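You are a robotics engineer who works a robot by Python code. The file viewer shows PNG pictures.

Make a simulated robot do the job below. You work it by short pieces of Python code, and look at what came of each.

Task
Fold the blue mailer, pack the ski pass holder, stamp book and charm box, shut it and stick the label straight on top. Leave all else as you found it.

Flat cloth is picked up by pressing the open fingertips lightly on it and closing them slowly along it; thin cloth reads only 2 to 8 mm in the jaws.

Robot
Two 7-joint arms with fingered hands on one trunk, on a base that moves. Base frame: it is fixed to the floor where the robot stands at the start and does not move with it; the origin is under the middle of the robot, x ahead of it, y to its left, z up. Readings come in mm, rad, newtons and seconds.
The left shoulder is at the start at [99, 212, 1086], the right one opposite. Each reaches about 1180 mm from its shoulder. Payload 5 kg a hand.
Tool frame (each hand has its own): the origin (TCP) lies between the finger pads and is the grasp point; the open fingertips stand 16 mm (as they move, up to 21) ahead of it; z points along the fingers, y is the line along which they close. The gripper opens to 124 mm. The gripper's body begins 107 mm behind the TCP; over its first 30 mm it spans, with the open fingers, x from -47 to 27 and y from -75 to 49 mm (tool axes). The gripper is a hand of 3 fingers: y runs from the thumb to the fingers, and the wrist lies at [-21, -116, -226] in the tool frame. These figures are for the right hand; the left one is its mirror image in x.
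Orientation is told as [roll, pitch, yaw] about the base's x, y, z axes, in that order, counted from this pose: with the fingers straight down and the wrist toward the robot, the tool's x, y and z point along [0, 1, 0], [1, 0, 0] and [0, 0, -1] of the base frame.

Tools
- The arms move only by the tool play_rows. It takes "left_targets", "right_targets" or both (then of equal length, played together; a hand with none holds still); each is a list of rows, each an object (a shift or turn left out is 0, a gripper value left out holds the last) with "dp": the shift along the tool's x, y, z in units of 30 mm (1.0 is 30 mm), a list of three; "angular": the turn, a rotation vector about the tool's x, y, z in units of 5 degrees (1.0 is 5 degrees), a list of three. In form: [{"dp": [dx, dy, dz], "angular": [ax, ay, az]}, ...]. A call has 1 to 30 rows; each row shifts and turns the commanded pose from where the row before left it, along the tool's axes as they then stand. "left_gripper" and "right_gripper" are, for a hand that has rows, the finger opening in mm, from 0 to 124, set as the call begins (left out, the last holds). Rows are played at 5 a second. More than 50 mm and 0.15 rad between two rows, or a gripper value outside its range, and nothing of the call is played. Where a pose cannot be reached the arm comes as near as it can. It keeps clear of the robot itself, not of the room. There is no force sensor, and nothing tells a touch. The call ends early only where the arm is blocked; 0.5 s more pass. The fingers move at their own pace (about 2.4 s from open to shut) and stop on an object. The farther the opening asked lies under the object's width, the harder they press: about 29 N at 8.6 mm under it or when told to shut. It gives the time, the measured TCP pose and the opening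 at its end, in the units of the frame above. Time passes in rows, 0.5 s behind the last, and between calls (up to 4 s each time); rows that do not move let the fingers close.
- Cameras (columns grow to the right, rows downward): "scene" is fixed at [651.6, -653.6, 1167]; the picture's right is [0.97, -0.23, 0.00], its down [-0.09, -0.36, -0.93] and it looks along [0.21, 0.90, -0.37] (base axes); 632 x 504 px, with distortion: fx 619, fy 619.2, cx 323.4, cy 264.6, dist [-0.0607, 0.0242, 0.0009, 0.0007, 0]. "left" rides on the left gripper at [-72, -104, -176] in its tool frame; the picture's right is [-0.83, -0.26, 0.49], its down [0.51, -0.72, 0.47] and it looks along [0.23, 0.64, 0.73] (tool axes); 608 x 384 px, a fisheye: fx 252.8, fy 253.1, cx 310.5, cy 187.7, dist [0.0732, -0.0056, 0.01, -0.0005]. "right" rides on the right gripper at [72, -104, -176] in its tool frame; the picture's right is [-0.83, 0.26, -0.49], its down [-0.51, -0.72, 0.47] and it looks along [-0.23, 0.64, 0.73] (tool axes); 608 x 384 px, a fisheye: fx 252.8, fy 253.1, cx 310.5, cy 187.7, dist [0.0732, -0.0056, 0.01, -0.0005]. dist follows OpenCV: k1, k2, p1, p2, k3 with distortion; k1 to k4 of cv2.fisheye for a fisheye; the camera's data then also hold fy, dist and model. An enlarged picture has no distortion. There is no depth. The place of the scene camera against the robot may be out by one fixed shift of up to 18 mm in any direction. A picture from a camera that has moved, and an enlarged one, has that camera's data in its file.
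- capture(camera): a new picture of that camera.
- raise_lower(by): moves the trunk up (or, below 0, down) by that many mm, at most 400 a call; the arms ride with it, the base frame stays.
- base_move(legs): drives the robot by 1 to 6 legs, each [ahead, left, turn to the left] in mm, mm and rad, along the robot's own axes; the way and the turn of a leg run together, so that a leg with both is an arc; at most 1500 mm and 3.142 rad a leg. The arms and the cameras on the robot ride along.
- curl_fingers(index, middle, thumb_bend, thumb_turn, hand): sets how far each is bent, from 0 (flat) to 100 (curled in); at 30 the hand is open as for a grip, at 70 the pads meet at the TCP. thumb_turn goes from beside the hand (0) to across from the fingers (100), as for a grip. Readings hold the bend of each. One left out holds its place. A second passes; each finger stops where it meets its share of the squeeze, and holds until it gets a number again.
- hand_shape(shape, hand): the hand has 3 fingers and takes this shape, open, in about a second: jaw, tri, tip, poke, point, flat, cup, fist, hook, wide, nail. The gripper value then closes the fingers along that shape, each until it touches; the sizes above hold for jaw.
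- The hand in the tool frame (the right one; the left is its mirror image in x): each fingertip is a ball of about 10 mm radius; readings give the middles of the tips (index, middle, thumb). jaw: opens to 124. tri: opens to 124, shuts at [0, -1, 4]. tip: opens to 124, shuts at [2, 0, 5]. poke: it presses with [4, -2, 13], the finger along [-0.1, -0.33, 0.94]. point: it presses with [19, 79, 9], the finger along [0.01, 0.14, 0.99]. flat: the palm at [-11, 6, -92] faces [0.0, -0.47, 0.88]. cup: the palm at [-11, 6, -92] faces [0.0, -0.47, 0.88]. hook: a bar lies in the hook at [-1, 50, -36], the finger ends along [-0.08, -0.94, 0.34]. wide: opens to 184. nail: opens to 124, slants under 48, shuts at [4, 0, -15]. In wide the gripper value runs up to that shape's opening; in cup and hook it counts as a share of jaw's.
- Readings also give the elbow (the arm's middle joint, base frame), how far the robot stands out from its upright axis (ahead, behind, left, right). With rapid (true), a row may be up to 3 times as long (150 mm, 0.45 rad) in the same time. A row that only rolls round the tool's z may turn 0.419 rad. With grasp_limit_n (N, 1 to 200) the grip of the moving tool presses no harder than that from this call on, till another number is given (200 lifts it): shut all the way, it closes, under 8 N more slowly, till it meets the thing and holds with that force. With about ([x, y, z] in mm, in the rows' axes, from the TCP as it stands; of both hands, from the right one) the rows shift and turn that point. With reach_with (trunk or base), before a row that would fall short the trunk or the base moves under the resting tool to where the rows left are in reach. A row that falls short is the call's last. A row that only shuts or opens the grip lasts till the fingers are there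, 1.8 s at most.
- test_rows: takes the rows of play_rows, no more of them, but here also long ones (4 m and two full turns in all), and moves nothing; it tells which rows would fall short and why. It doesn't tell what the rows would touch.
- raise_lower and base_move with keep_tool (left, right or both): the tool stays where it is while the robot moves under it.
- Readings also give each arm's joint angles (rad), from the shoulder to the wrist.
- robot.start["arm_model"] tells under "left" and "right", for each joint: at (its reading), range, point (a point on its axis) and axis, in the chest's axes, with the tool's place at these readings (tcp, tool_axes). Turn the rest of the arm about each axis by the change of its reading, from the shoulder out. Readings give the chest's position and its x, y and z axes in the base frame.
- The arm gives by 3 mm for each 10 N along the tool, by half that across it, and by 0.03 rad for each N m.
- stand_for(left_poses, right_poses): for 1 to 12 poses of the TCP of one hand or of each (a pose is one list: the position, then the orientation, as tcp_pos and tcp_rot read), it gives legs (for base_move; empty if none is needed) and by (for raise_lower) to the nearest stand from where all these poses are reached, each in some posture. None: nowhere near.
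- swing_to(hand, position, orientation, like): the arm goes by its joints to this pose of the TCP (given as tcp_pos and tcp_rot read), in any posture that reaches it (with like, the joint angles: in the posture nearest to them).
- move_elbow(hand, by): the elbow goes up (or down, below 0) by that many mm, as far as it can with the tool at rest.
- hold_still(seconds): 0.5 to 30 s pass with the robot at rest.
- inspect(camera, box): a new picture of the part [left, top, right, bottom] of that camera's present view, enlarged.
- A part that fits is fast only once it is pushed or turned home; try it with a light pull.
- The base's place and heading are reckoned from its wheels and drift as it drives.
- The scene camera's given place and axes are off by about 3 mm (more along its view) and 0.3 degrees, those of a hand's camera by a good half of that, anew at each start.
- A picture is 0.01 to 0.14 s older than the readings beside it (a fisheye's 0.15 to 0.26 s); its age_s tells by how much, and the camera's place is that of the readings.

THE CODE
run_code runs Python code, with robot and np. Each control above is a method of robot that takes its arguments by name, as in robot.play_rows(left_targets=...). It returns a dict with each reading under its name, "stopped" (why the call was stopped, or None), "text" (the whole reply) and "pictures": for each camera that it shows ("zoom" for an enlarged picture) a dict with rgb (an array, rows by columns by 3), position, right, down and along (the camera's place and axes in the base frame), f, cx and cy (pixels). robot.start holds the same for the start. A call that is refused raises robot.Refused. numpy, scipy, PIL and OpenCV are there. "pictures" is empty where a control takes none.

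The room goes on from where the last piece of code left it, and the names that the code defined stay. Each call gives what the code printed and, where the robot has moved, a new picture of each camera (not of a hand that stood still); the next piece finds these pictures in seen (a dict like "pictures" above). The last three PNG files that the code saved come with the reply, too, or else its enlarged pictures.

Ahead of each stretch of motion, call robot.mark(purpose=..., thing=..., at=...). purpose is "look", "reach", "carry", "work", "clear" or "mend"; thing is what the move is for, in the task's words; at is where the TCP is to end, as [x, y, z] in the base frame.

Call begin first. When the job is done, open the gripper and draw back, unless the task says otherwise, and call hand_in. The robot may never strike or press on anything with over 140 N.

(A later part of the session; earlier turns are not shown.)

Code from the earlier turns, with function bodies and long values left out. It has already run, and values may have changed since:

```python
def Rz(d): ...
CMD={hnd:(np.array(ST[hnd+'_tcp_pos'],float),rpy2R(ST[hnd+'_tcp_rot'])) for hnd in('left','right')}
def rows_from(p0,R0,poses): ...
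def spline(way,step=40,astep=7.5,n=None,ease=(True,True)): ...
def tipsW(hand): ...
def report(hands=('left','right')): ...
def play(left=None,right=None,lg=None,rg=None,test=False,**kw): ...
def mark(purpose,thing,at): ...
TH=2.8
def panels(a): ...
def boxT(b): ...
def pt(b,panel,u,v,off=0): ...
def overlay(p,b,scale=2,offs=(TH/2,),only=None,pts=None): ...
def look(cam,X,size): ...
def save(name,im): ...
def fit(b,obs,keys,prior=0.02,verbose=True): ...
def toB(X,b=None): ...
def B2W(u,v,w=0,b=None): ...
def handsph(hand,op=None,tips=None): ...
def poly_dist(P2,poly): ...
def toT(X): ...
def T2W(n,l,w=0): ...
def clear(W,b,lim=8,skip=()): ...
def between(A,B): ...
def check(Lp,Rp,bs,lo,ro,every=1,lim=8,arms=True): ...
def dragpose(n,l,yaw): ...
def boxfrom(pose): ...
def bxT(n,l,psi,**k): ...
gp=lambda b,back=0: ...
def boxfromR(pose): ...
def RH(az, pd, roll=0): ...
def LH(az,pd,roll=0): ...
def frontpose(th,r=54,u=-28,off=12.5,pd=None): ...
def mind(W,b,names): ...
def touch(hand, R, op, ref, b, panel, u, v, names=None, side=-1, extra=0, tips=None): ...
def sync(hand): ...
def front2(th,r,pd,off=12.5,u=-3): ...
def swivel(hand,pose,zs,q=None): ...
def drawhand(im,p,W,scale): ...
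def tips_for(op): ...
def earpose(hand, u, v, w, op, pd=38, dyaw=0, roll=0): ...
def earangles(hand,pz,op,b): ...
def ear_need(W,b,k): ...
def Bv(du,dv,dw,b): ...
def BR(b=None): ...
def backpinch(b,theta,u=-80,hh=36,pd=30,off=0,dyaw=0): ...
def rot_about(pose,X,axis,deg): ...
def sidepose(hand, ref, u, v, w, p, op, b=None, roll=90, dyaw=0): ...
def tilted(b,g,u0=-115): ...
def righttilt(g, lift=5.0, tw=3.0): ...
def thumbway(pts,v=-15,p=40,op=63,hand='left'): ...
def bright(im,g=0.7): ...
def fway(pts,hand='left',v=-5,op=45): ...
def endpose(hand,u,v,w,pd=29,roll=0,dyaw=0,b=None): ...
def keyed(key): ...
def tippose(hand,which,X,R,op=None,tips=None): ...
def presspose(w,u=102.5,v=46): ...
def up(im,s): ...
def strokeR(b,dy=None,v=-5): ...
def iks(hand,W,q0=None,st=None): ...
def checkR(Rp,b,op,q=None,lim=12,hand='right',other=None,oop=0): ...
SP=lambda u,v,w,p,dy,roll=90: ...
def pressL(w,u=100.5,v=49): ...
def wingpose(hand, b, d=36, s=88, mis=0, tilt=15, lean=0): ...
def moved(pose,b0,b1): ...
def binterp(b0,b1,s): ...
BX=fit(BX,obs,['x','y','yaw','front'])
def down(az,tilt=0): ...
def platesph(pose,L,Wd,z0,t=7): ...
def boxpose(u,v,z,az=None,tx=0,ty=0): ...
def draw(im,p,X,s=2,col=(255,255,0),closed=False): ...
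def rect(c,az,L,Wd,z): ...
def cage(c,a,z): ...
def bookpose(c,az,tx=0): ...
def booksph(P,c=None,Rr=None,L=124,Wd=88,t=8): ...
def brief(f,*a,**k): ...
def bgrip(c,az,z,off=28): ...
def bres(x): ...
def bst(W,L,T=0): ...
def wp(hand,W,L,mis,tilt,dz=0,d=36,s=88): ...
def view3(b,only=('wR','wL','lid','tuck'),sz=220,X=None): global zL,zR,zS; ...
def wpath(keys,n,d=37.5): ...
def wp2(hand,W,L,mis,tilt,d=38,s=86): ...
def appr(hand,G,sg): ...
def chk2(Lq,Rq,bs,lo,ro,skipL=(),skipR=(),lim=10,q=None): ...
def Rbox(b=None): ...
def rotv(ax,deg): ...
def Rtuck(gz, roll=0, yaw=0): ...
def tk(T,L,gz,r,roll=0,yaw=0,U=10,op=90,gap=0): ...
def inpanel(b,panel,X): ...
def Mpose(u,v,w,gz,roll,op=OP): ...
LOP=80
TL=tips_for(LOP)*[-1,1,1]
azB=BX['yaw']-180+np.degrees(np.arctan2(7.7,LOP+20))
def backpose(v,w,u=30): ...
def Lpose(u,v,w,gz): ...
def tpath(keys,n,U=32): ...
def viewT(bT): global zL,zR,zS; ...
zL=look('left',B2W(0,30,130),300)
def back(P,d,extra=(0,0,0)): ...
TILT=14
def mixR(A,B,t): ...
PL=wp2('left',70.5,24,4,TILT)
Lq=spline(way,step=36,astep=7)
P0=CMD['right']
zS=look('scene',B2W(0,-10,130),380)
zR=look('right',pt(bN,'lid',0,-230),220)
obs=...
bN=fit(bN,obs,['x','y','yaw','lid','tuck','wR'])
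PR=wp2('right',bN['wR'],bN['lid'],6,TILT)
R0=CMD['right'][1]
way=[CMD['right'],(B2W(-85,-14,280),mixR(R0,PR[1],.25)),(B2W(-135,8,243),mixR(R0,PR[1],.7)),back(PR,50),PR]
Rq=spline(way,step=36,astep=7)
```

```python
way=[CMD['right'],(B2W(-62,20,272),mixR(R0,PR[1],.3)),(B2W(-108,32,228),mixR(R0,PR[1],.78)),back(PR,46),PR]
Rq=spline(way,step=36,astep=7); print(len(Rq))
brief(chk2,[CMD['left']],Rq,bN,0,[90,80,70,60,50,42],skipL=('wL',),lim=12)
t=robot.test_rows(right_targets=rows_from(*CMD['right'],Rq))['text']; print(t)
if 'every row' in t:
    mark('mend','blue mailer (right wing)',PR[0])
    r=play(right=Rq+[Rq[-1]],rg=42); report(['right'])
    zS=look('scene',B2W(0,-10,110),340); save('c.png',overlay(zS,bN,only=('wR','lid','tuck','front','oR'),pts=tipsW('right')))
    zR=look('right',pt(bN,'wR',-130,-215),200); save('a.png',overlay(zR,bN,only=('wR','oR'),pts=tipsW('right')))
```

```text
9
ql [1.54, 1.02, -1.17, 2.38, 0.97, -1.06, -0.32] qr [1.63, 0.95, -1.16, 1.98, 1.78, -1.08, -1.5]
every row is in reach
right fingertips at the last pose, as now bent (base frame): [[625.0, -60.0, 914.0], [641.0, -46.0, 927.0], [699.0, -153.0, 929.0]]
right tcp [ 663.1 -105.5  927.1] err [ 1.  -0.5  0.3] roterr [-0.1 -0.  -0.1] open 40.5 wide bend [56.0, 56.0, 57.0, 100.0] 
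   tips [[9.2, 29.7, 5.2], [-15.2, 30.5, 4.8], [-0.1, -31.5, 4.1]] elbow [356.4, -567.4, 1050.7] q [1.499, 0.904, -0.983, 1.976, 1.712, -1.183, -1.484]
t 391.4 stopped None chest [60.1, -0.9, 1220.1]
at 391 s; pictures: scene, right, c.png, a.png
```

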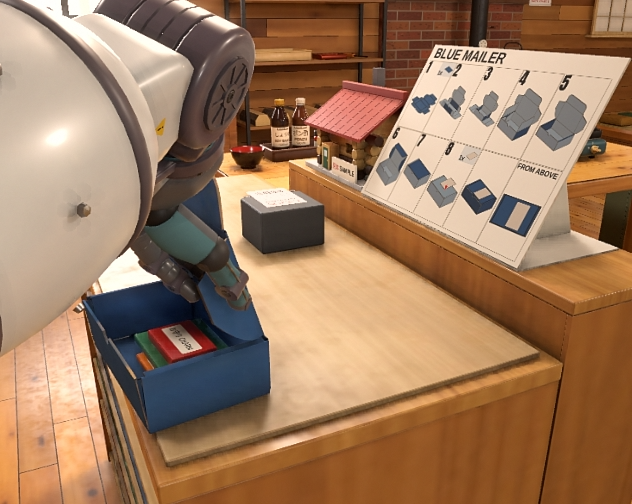

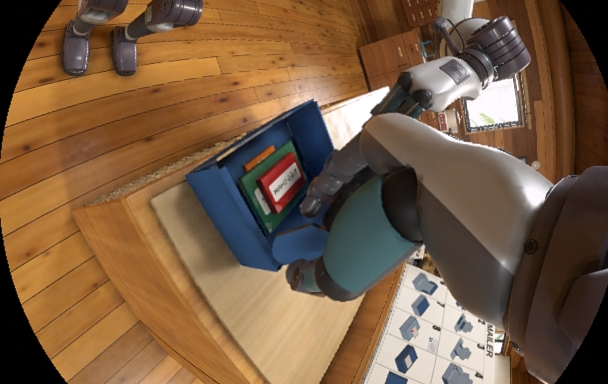

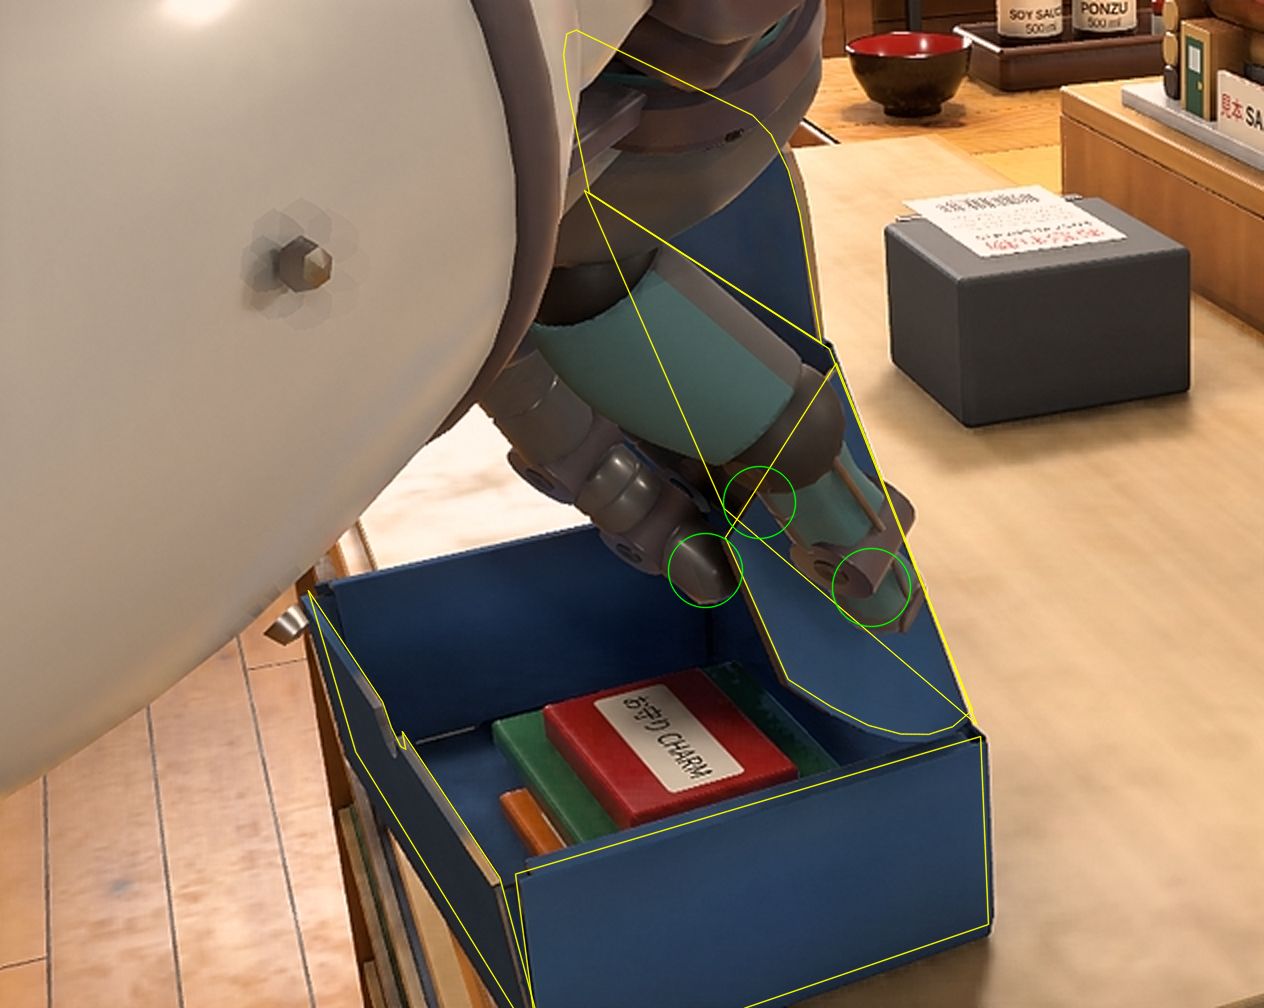

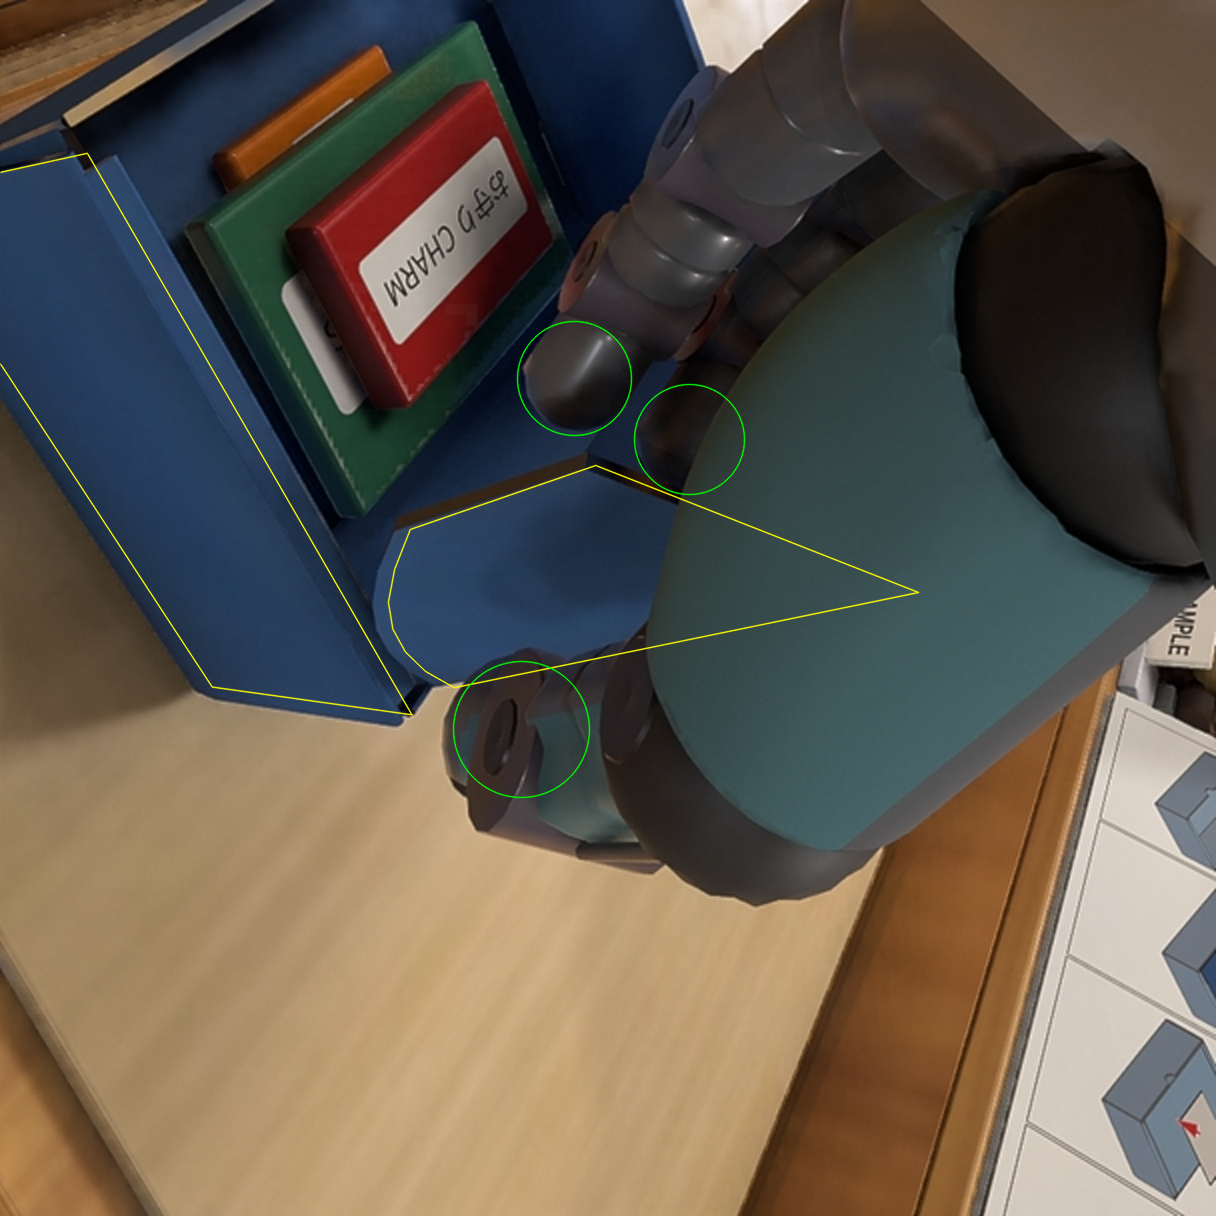

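```python
from scipy.optimize import brentq
print(azB, TL, LOP)
def Tcontact(L,B=None):
    B=B or BX
    def g(T):
        b=dict(B,lid=L,tuck=T); return min(inpanel(b,'tuck',pt(b,'front',30,129,o))[0][2] for o in(-1.4,0,1.4))-1.4
    return brentq(g,-80,130)
for L in (98,96,94,92,90,88,86,84,82,80,78,76,74,72):
    try:
        T=Tcontact(L); b=dict(BX,lid=L,tuck=T); print(L,round(T,1),'CE',round(-258-inpanel(b,'tuck',pt(b,'front',30,129,0))[0][1],1),'abs',round(96-L-T),toB(pt(b,'tuck',0,-316),BX).round(1))
    except Exception as e: print(L,e)
def th(L,T,r,p,B=None,U=-28,op=64,gap=0,rb=9.5):
    B=B or BX; b=dict(B,wL=90,wR=90,lid=L,tuck=T); M=pt(b,'tuck',U,-258-r,-(1.4+rb+gap))
    return tippose('right',2,M,down(B['yaw']-90,-p),op=op),b
def bk(B,v=-85,w=47,u=0):
    R=down(azB-97.5+B['yaw']); X=(boxT(B)@np.array([u,v,w+TH/2,1.]))[:3]
    return (X-R@((TL[0]+TL[2])/2),R)
for cand in (dict(BX,x=700,y=-10,yaw=97),dict(BX,x=700,y=-10,yaw=108)):
    S=[(55,-8,48,-12),(75,-4,48,-4),(95,0,48,4),(90,38,47,14),(86,60,46,20),(81,75,45,22),(74,88,44,22),(67,97,44,22)]
    PB=[th(*s,B=cand) for s in S]
    chk2([bk(cand)],[x[0] for x in PB],[x[1] for x in PB],80,64,lim=8)
    print([[round(inpanel(b,'lid',P[0]+P[1]@tips_for(64)[0])[0][k]) for k in (1,2)] for P,b in PB])
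```

```text
-81.14173318878112 [[ -8.7  49.3   4.4]
 [ 16.   50.    4.9]
 [ -0.  -50.5   3.1]] 80
98 -24.4 CE 16.9 abs 22 [[  0.  110.   80.2]]
96 -6.0 CE 16.2 abs 6 [[  0.  114.1  68.7]]
94 12.3 CE 16.9 abs -10 [[  0.  113.4  56.8]]
92 26.9 CE 18.8 abs -23 [[  0.  109.5  49. ]]
90 39.0 CE 21.6 abs -33 [[  0.  104.4  44.5]]
88 48.6 CE 25.0 abs -41 [[ 0.  99.2 42.8]]
86 56.2 CE 28.8 abs -46 [[ 0.  94.6 43.2]]
84 62.3 CE 32.9 abs -50 [[ 0.  90.6 44.8]]
82 67.4 CE 37.1 abs -53 [[ 0.  87.2 47.3]]
80 71.6 CE 41.4 abs -56 [[ 0.  84.2 50.3]]
78 75.3 CE 45.8 abs -57 [[ 0.  81.5 53.7]]
76 78.5 CE 50.2 abs -58 [[ 0.  79.  57.3]]
74 81.3 CE 54.7 abs -59 [[ 0.  76.6 61.1]]
72 83.9 CE 59.2 abs -60 [[ 0.  74.4 64.9]]
0 L {'back:index': -2, 'back:thumb': 2, 'lid:index': -2, 'lid:thumb': 2} R {'tuck:thumb': -1} (11, 'palm', 'index') 
1 L {'back:index': -2, 'back:thumb': 2, 'lid:index': -2, 'lid:thumb': 2} R {'tuck:thumb': -1} (30, 'palm', 'middle') 
2 L {'back:index': -2, 'back:thumb': 2, 'lid:index': -2, 'lid:thumb': 2} R {'lid:index': 5, 'lid:middle': 5, 'tuck:thumb': -1} (56, 'index', 'middle') 
3 L {'back:index': -2, 'back:thumb': 2, 'lid:index': -2, 'lid:thumb': 2} R {'lid:index': -5, 'lid:middle': -5, 'tuck:thumb': -2} (64, 'palm', 'middle') 
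4 L {'back:index': -2, 'back:thumb': 2, 'lid:index': -2, 'lid:thumb': 2} R {'front:thumb': 7, 'lid:index': -6, 'lid:middle': -6, 'tuck:thumb': -2} (61, 'palm', 'middle') 
5 L {'back:index': -2, 'back:thumb': 2, 'lid:index': -2, 'lid:thumb': 2} R {'front:thumb': -2, 'lid:index': -3, 'lid:middle': -3, 'tuck:thumb': -2} (54, 'palm', 'middle') 
6 L {'back:index': -2, 'back:thumb': 2, 'lid:index': -2, 'lid:thumb': 2} R {'front:thumb': 0, 'lid:index': 1, 'lid:middle': 2, 'tuck:thumb': -2} (44, 'palm', 'middle') 
7 L {'back:index': -2, 'back:thumb': 2, 'lid:index': -2, 'lid:thumb': 2} R {'lid:index': 7, 'lid:middle': 7, 'tuck:thumb': -2} (36, 'palm', 'middle') 
ql [1.64, 0.53, -1.18, 1.45, 1.55, -1.14, -0.66] qr [1.42, 0.74, -1.22, 2.27, 0.15, -1.43, 1.24]
[[-230, -57], [-225, -37], [-222, -17], [-223, -7], [-217, -6], [-212, -9], [-209, -14], [-210, -19]]
0 L {'back:index': -2, 'back:thumb': 2, 'lid:index': -2, 'lid:thumb': 2} R {'tuck:thumb': -1} (11, 'palm', 'index') 
1 L {'back:index': -2, 'back:thumb': 2, 'lid:index': -2, 'lid:thumb': 2} R {'tuck:thumb': -1} (30, 'palm', 'middle') 
2 L {'back:index': -2, 'back:thumb': 2, 'lid:index': -2, 'lid:thumb': 2} R {'lid:index': 5, 'lid:middle': 5, 'tuck:thumb': -1} (56, 'index', 'middle') 
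3 L {'back:index': -2, 'back:thumb': 2, 'lid:index': -2, 'lid:thumb': 2} R {'lid:index': -5, 'lid:middle': -5, 'tuck:thumb': -2} (64, 'palm', 'middle') 
4 L {'back:index': -2, 'back:thumb': 2, 'lid:index': -2, 'lid:thumb': 2} R {'front:thumb': 7, 'lid:index': -6, 'lid:middle': -6, 'tuck:thumb': -2} (61, 'palm', 'middle') 
5 L {'back:index': -2, 'back:thumb': 2, 'lid:index': -2, 'lid:thumb': 2} R {'front:thumb': -2, 'lid:index': -3, 'lid:middle': -3, 'tuck:thumb': -2} (54, 'palm', 'middle') 
6 L {'back:index': -2, 'back:thumb': 2, 'lid:index': -2, 'lid:thumb': 2} R {'front:thumb': 0, 'lid:index': 1, 'lid:middle': 2, 'tuck:thumb': -2} (44, 'palm', 'middle') 
7 L {'back:index': -2, 'back:thumb': 2, 'lid:index': -2, 'lid:thumb': 2} R {'lid:index': 7, 'lid:middle': 7, 'tuck:thumb': -2} (36, 'palm', 'middle') 
ql [1.62, 0.59, -1.19, 1.55, 1.43, -1.07, -0.42] qr [1.36, 0.8, -1.13, 2.25, 0.26, -1.2, 1.06]
[[-230, -57], [-225, -37], [-222, -17], [-223, -7], [-217, -6], [-212, -9], [-209, -14], [-210, -19]]
at 391 s; pictures: none, as the robot has not moved
```

```python
def Pm(P): M=np.eye(4); M[:3,:3]=P[1]; M[:3,3]=P[0]; return M
def wf(b,k): return boxT(b)@panels(b)[k][0]
GL=np.linalg.inv(wf(bN,'wL'))@Pm(CMD['left']); GR=np.linalg.inv(wf(bN,'wR'))@Pm(CMD['right'])
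def held(b):
    A=wf(b,'wL')@GL; B_=wf(b,'wR')@GR; return (A[:3,3],A[:3,:3]),(B_[:3,3],B_[:3,:3])
tgt=dict(x=712,y=-10,yaw=103)
sm=lambda t:t*t*(3-2*t)
bs=[]
for i in range(1,9):
    t=sm(i/8); b=dict(bN); 
    for k in tgt: b[k]=bN[k]+(tgt[k]-bN[k])*t
    tw=sm(np.clip((i-2)/6,0,1)); b['wL']=bN['wL']+(95-bN['wL'])*tw; b['wR']=bN['wR']+(95-bN['wR'])*tw; b['lid']=bN['lid']-1.0*min(1,i/3)
    bs.append(b)
for L,W in ((25,95),(31,95),(38,95),(45,94),(51,93),(55,92),(57,92)): bs.append(dict(bs[7],lid=L,wL=W,wR=W))
Lq=[held(b)[0] for b in bs]; Rq=[held(b)[1] for b in bs]
chk2(Lq,Rq,bs,0,0,skipL=('wL',),skipR=('wR',),lim=10)
print(robot.test_rows(left_targets=rows_from(*CMD['left'],Lq),right_targets=rows_from(*CMD['right'],Rq))['text'])
```

```text
0 L {} R {} (106, 'middle', 'middle') 
1 L {} R {} (106, 'middle', 'middle') 
2 L {} R {} (103, 'middle', 'middle') 
3 L {} R {} (96, 'middle', 'middle') 
4 L {} R {} (87, 'middle', 'middle') 
5 L {} R {} (80, 'middle', 'middle') 
6 L {} R {} (75, 'middle', 'middle') 
7 L {} R {} (71, 'index', 'index') 
8 L {} R {} (71, 'index', 'index') 
9 L {} R {} (71, 'index', 'index') 
10 L {} R {} (71, 'index', 'index') 
11 L {} R {} (73, 'middle', 'middle') 
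12 L {} R {} (75, 'middle', 'middle') 
13 L {} R {} (76, 'middle', 'middle') 
14 L {'oL:thumb': 10, 'sL:thumb': 8, 'iL:thumb': 8} R {'oR:thumb': 9, 'sR:thumb': 8, 'iR:thumb': 8} (76, 'middle', 'middle') 
ql [1.33, 0.89, -1.35, 2.31, -0.24, -0.99, 0.11] qr [1.21, 1.04, -1.08, 2.12, 0.62, -0.26, -0.74]
every row is in reach
left fingertips at the last pose, as now bent (base frame): [[673.0, 67.0, 866.0], [683.0, 70.0, 889.0], [670.0, 85.0, 874.0]]
right fingertips at the last pose, as now bent (base frame): [[708.0, -77.0, 871.0], [718.0, -77.0, 893.0], [719.0, -138.0, 873.0]]
at 391 s; pictures: scene
```

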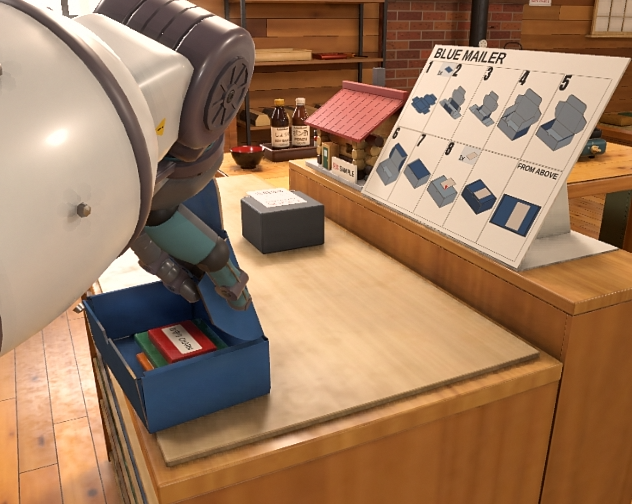

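```python
report(['left','right']); print(len(Lq),len(Rq),len(bs),{k:round(v,1) for k,v in bN.items() if k in('x','y','yaw','lid','tuck','wL','wR')})
print(CMD['left'][0].round(1),CMD['right'][0].round(1),PR[0].round(1))
zS=look('scene',B2W(0,-10,110),340); save('c.png',overlay(zS,bN,only=('wR','lid','tuck','front','oR'),pts=tipsW('right')))
```

```text
left tcp [586.6 100.1 925.5] err [-0.5 -0.3 -0.5] roterr [-0.1  0.1 -0. ] open 0.0 wide bend [71.0, 70.0, 70.0, 100.0] 
   tips [[-9.0, 5.6, 4.6], [15.7, 9.1, 5.2], [0.0, -10.9, 3.4]] elbow [324.8, 600.7, 1076.9] q [1.545, 1.016, -1.168, 2.384, 0.969, -1.056, -0.318]
right tcp [ 663.1 -105.5  927.1] err [ 1.  -0.5  0.3] roterr [-0.1 -0.  -0.1] open 40.5 wide bend [56.0, 56.0, 57.0, 100.0] 
   tips [[9.2, 29.7, 5.2], [-15.2, 30.5, 4.8], [-0.1, -31.5, 4.1]] elbow [356.4, -567.4, 1050.7] q [1.499, 0.904, -0.983, 1.976, 1.712, -1.183, -1.484]
t 391.4 stopped None chest [60.1, -0.9, 1220.1]
15 15 15 {'x': 615.7, 'y': -2.5, 'yaw': 109.6, 'lid': 23.4, 'tuck': -11.8, 'wL': 70.5, 'wR': 68.0}
[587.1 100.4 926. ] [ 662.1 -105.   926.8] [ 662.1 -105.   926.8]
at 391 s; pictures: c.png
```

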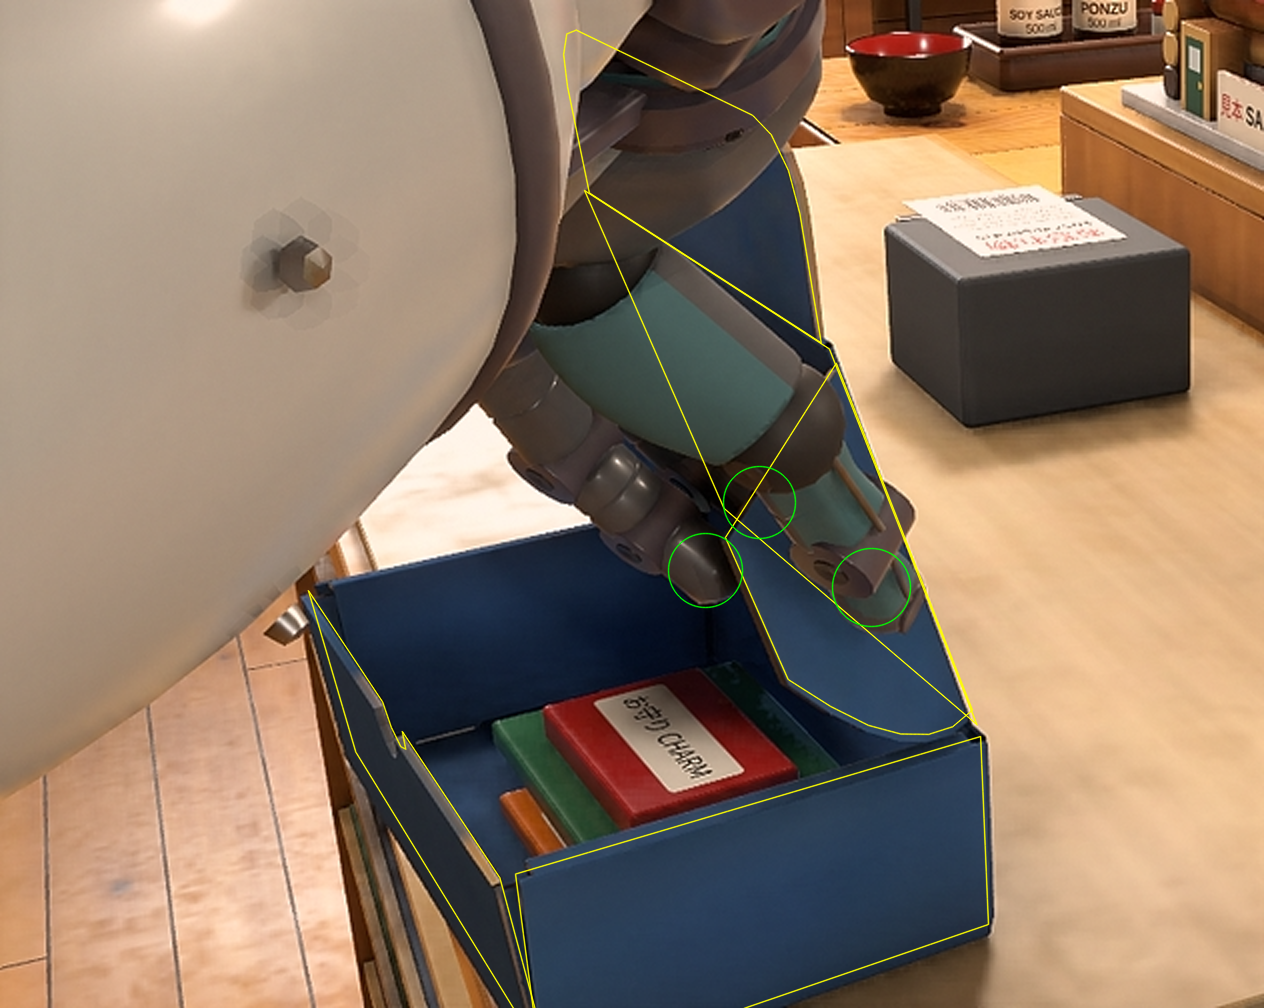

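```python
mark('mend','blue mailer (pinch the right wing)',PR[0])
r=play(right=[CMD['right']],rg=0,grasp_limit_n=18); report(['right'])
mark('mend','blue mailer (slide it back onto the mat, wings in)',Rq[7][0])
r=play(left=Lq[:8]+[Lq[7]],right=Rq[:8]+[Rq[7]]); report(['left','right'])
BX.update(tgt); Uv=Rz(BX['yaw'])[:,0]; Vv=Rz(BX['yaw'])[:,1]
view3(bs[7],only=('wR','wL','lid','tuck','front','oR','oL'),sz=260,X=B2W(0,0,70))
```

```text
right tcp [ 662.4 -105.1  927. ] err [ 0.3 -0.1  0.2] roterr [-0.1  0.  -0. ] open 0.1 wide bend [70.0, 69.0, 70.0, 100.0] 
   tips [[8.2, 6.9, 5.2], [-16.2, 11.3, 4.6], [0.6, -11.1, 3.5]] elbow [356.4, -567.4, 1050.7] q [1.497, 0.904, -0.983, 1.977, 1.712, -1.182, -1.484]
t 393.4 stopped None chest [60.2, -0.7, 1220.1]
left tcp [700.6  80.1 924.9] err [ 0.3  1.3 -2.1] roterr [ 0.  -0.1  0.2] open 0.0 wide bend [71.0, 70.0, 70.0, 100.0] 
   tips [[-9.0, 5.6, 4.6], [15.9, 8.3, 3.7], [0.0, -10.9, 3.4]] elbow [374.3, 549.5, 1046.6] q [1.532, 0.852, -1.127, 2.164, 0.778, -1.077, -0.068]
right tcp [ 741.4 -101.   926.9] err [ 0.6 -2.1 -0.2] roterr [-0.2 -0.3 -0.3] open 0.1 wide bend [70.0, 70.0, 70.0, 100.0] 
   tips [[8.4, 5.1, 5.1], [-14.9, 9.1, 4.1], [0.6, -11.1, 3.5]] elbow [365.8, -555.1, 1042.1] q [1.494, 0.867, -1.002, 1.941, 1.363, -0.941, -0.871]
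t 395.5 stopped None chest [60.2, -0.8, 1220.5]
at 396 s; pictures: scene, right, left, a.png, b.png, c.png
```

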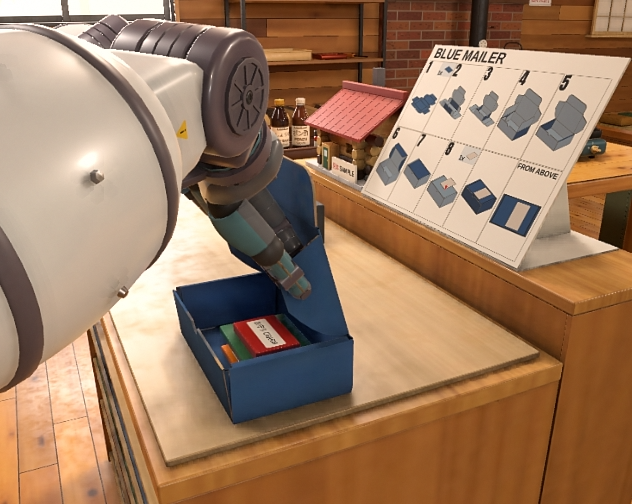

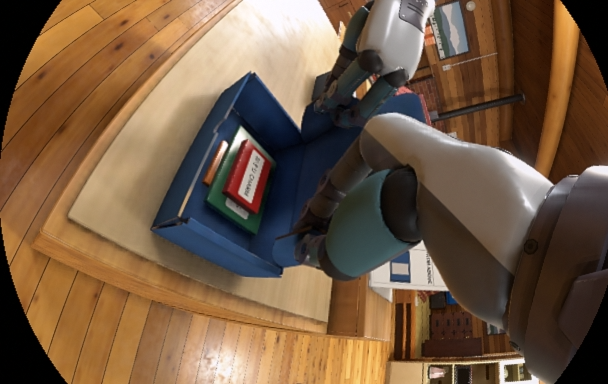

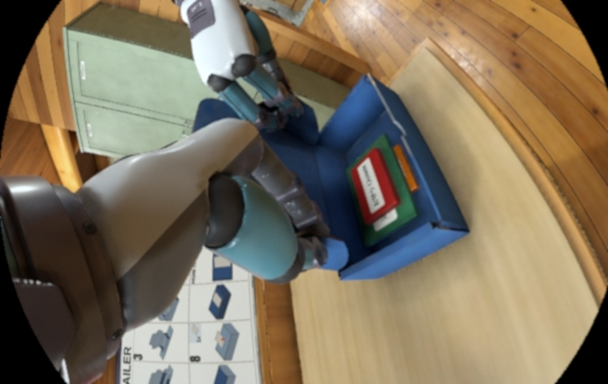

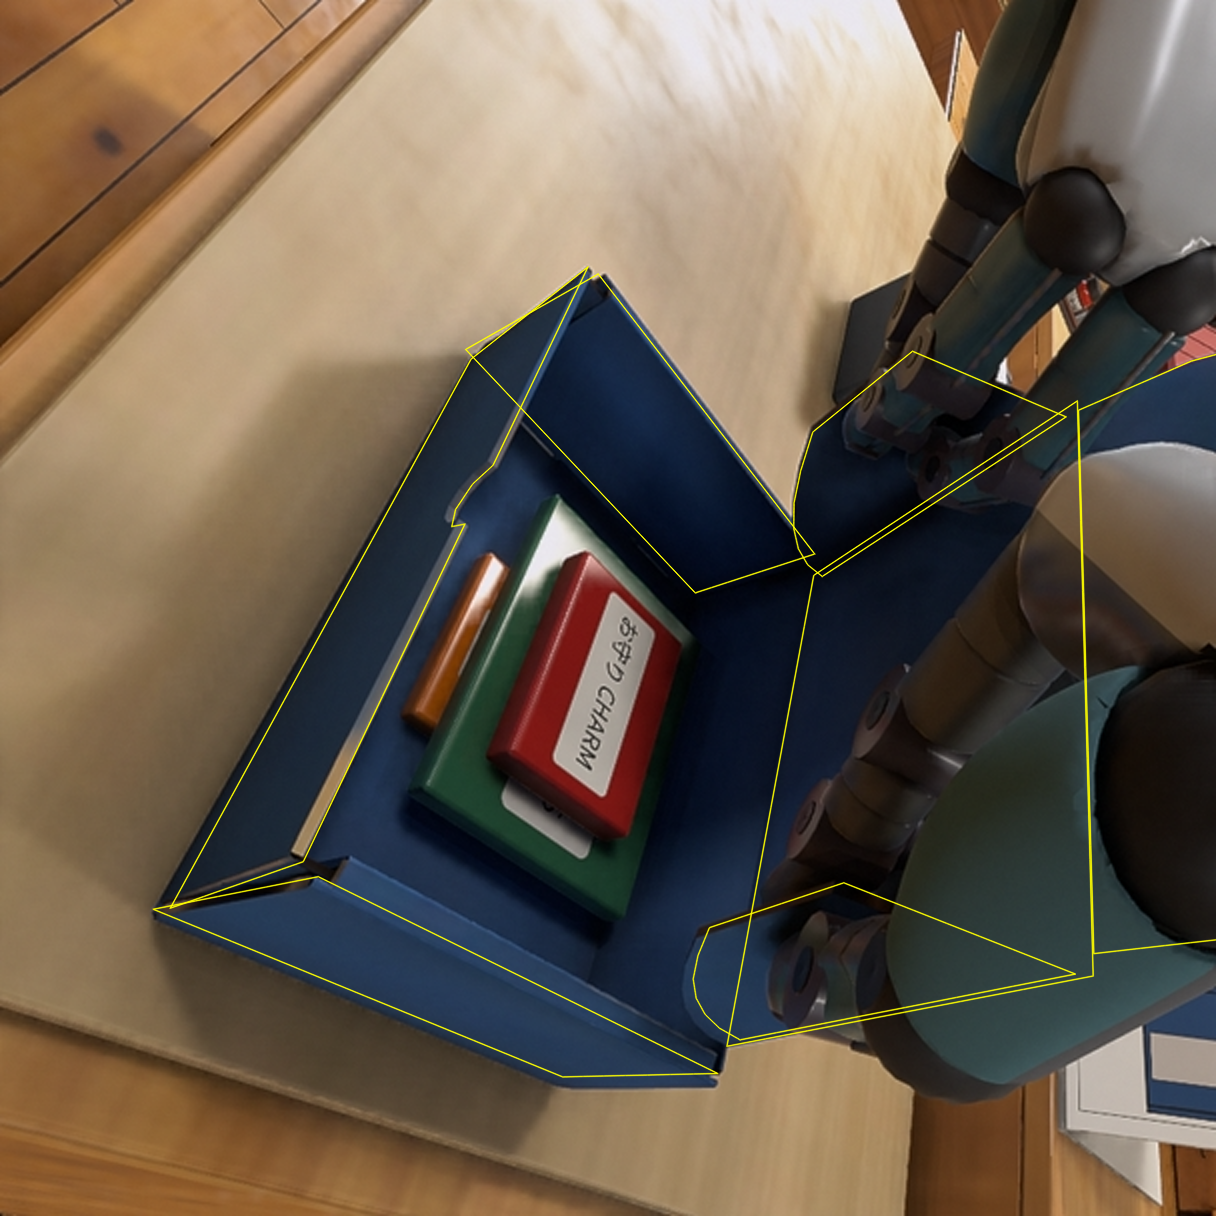

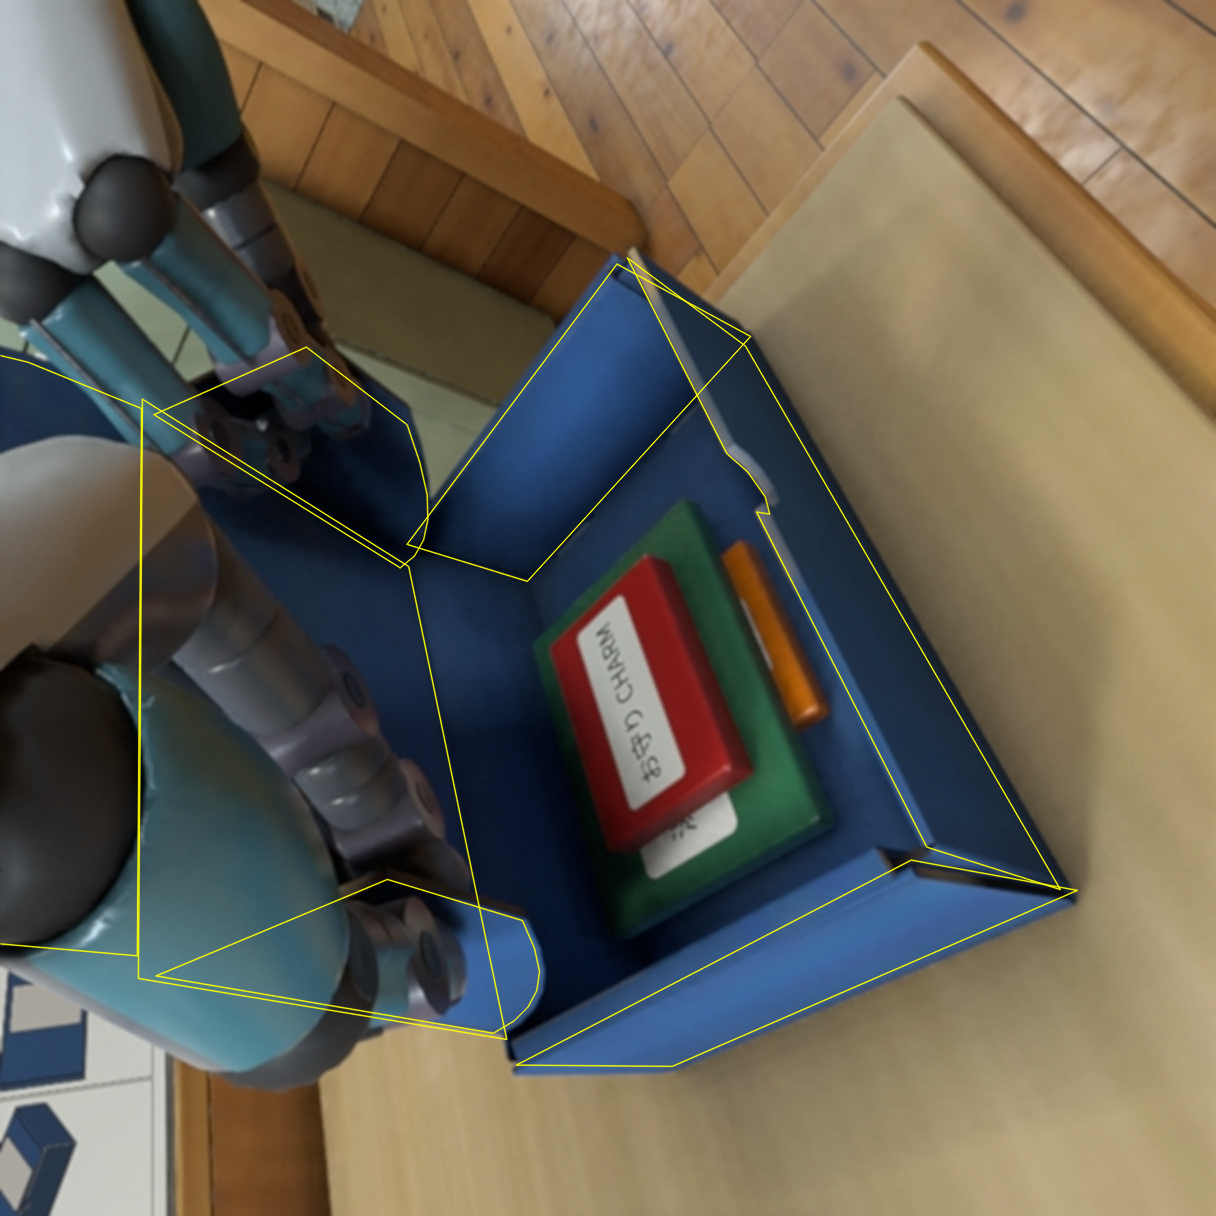

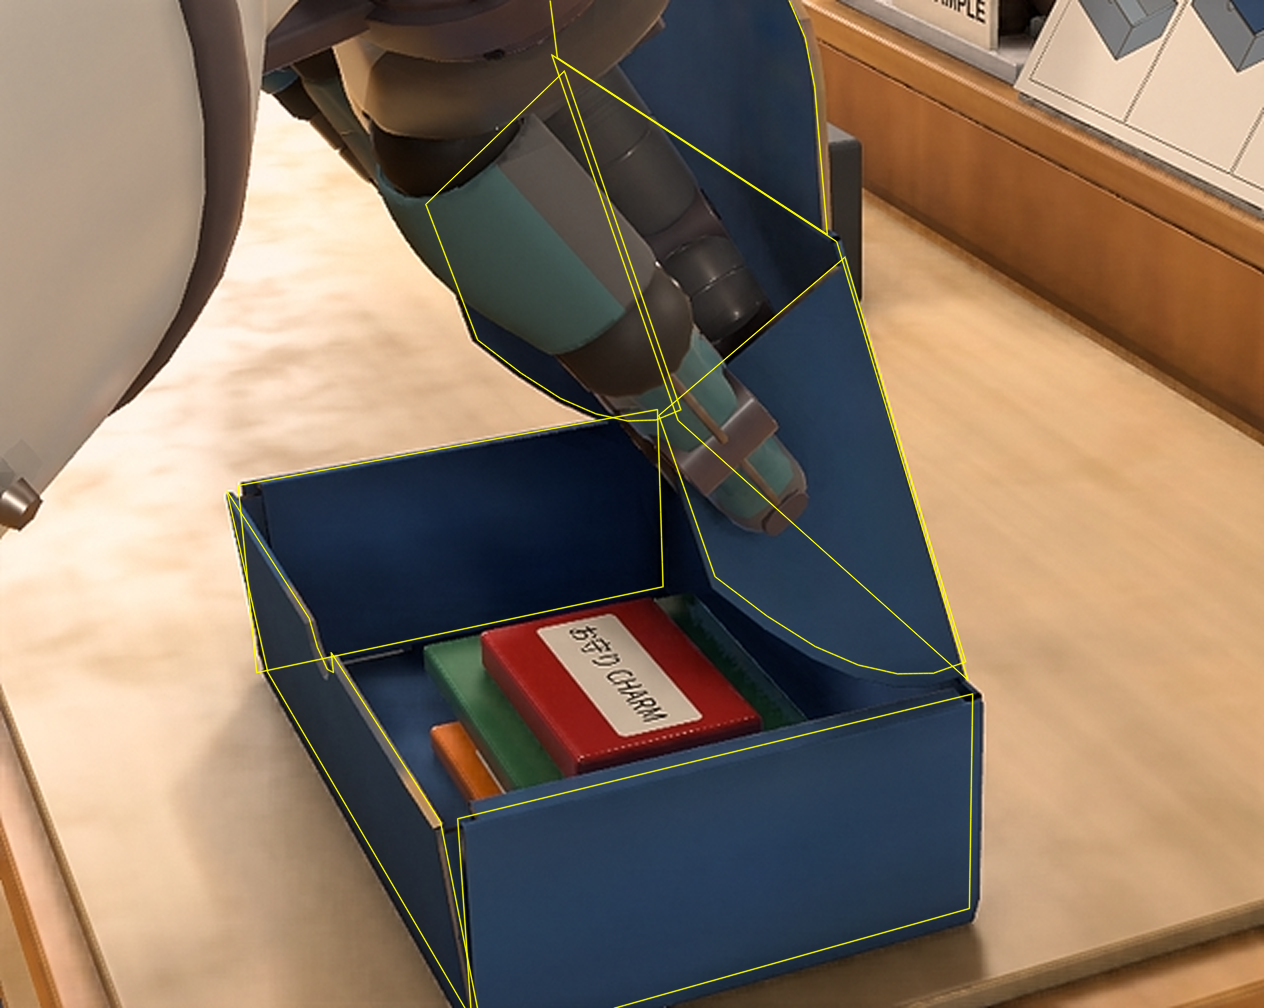

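```python
mark('work','blue mailer (lower the lid, wings inside the walls)',Rq[13][0])
r=play(left=Lq[8:14]+[Lq[13]],right=Rq[8:14]+[Rq[13]]); report(['left','right'])
bH=dict(bs[13])
view3(bH,only=('wR','wL','lid','tuck','front','oR','oL'),sz=260,X=B2W(0,0,70))
```

```text
left tcp [671.8  74.4 879.4] err [ 1.5  0.3 -1.1] roterr [-0.3 -0.3  0.2] open 0.0 wide bend [71.0, 70.0, 70.0, 100.0] 
   tips [[-8.6, 6.9, 4.3], [14.7, 8.2, 4.8], [0.3, -12.2, 3.6]] elbow [310.4, 555.9, 966.1] q [1.237, 0.867, -1.225, 2.307, -0.164, -0.976, 0.024]
right tcp [ 710.9 -107.5  881.9] err [-0.9  0.3  1.4] roterr [-0. -0. -0.] open 0.1 wide bend [70.0, 70.0, 70.0, 100.0] 
   tips [[8.4, 5.1, 5.1], [-14.9, 9.1, 4.1], [0.6, -11.1, 3.5]] elbow [257.8, -598.3, 991.5] q [1.122, 1.007, -0.944, 2.119, 0.84, -0.349, -0.956]
t 397.3 stopped None chest [60.1, -0.6, 1220.5]
at 397 s; pictures: scene, right, left, a.png, b.png, c.png
```

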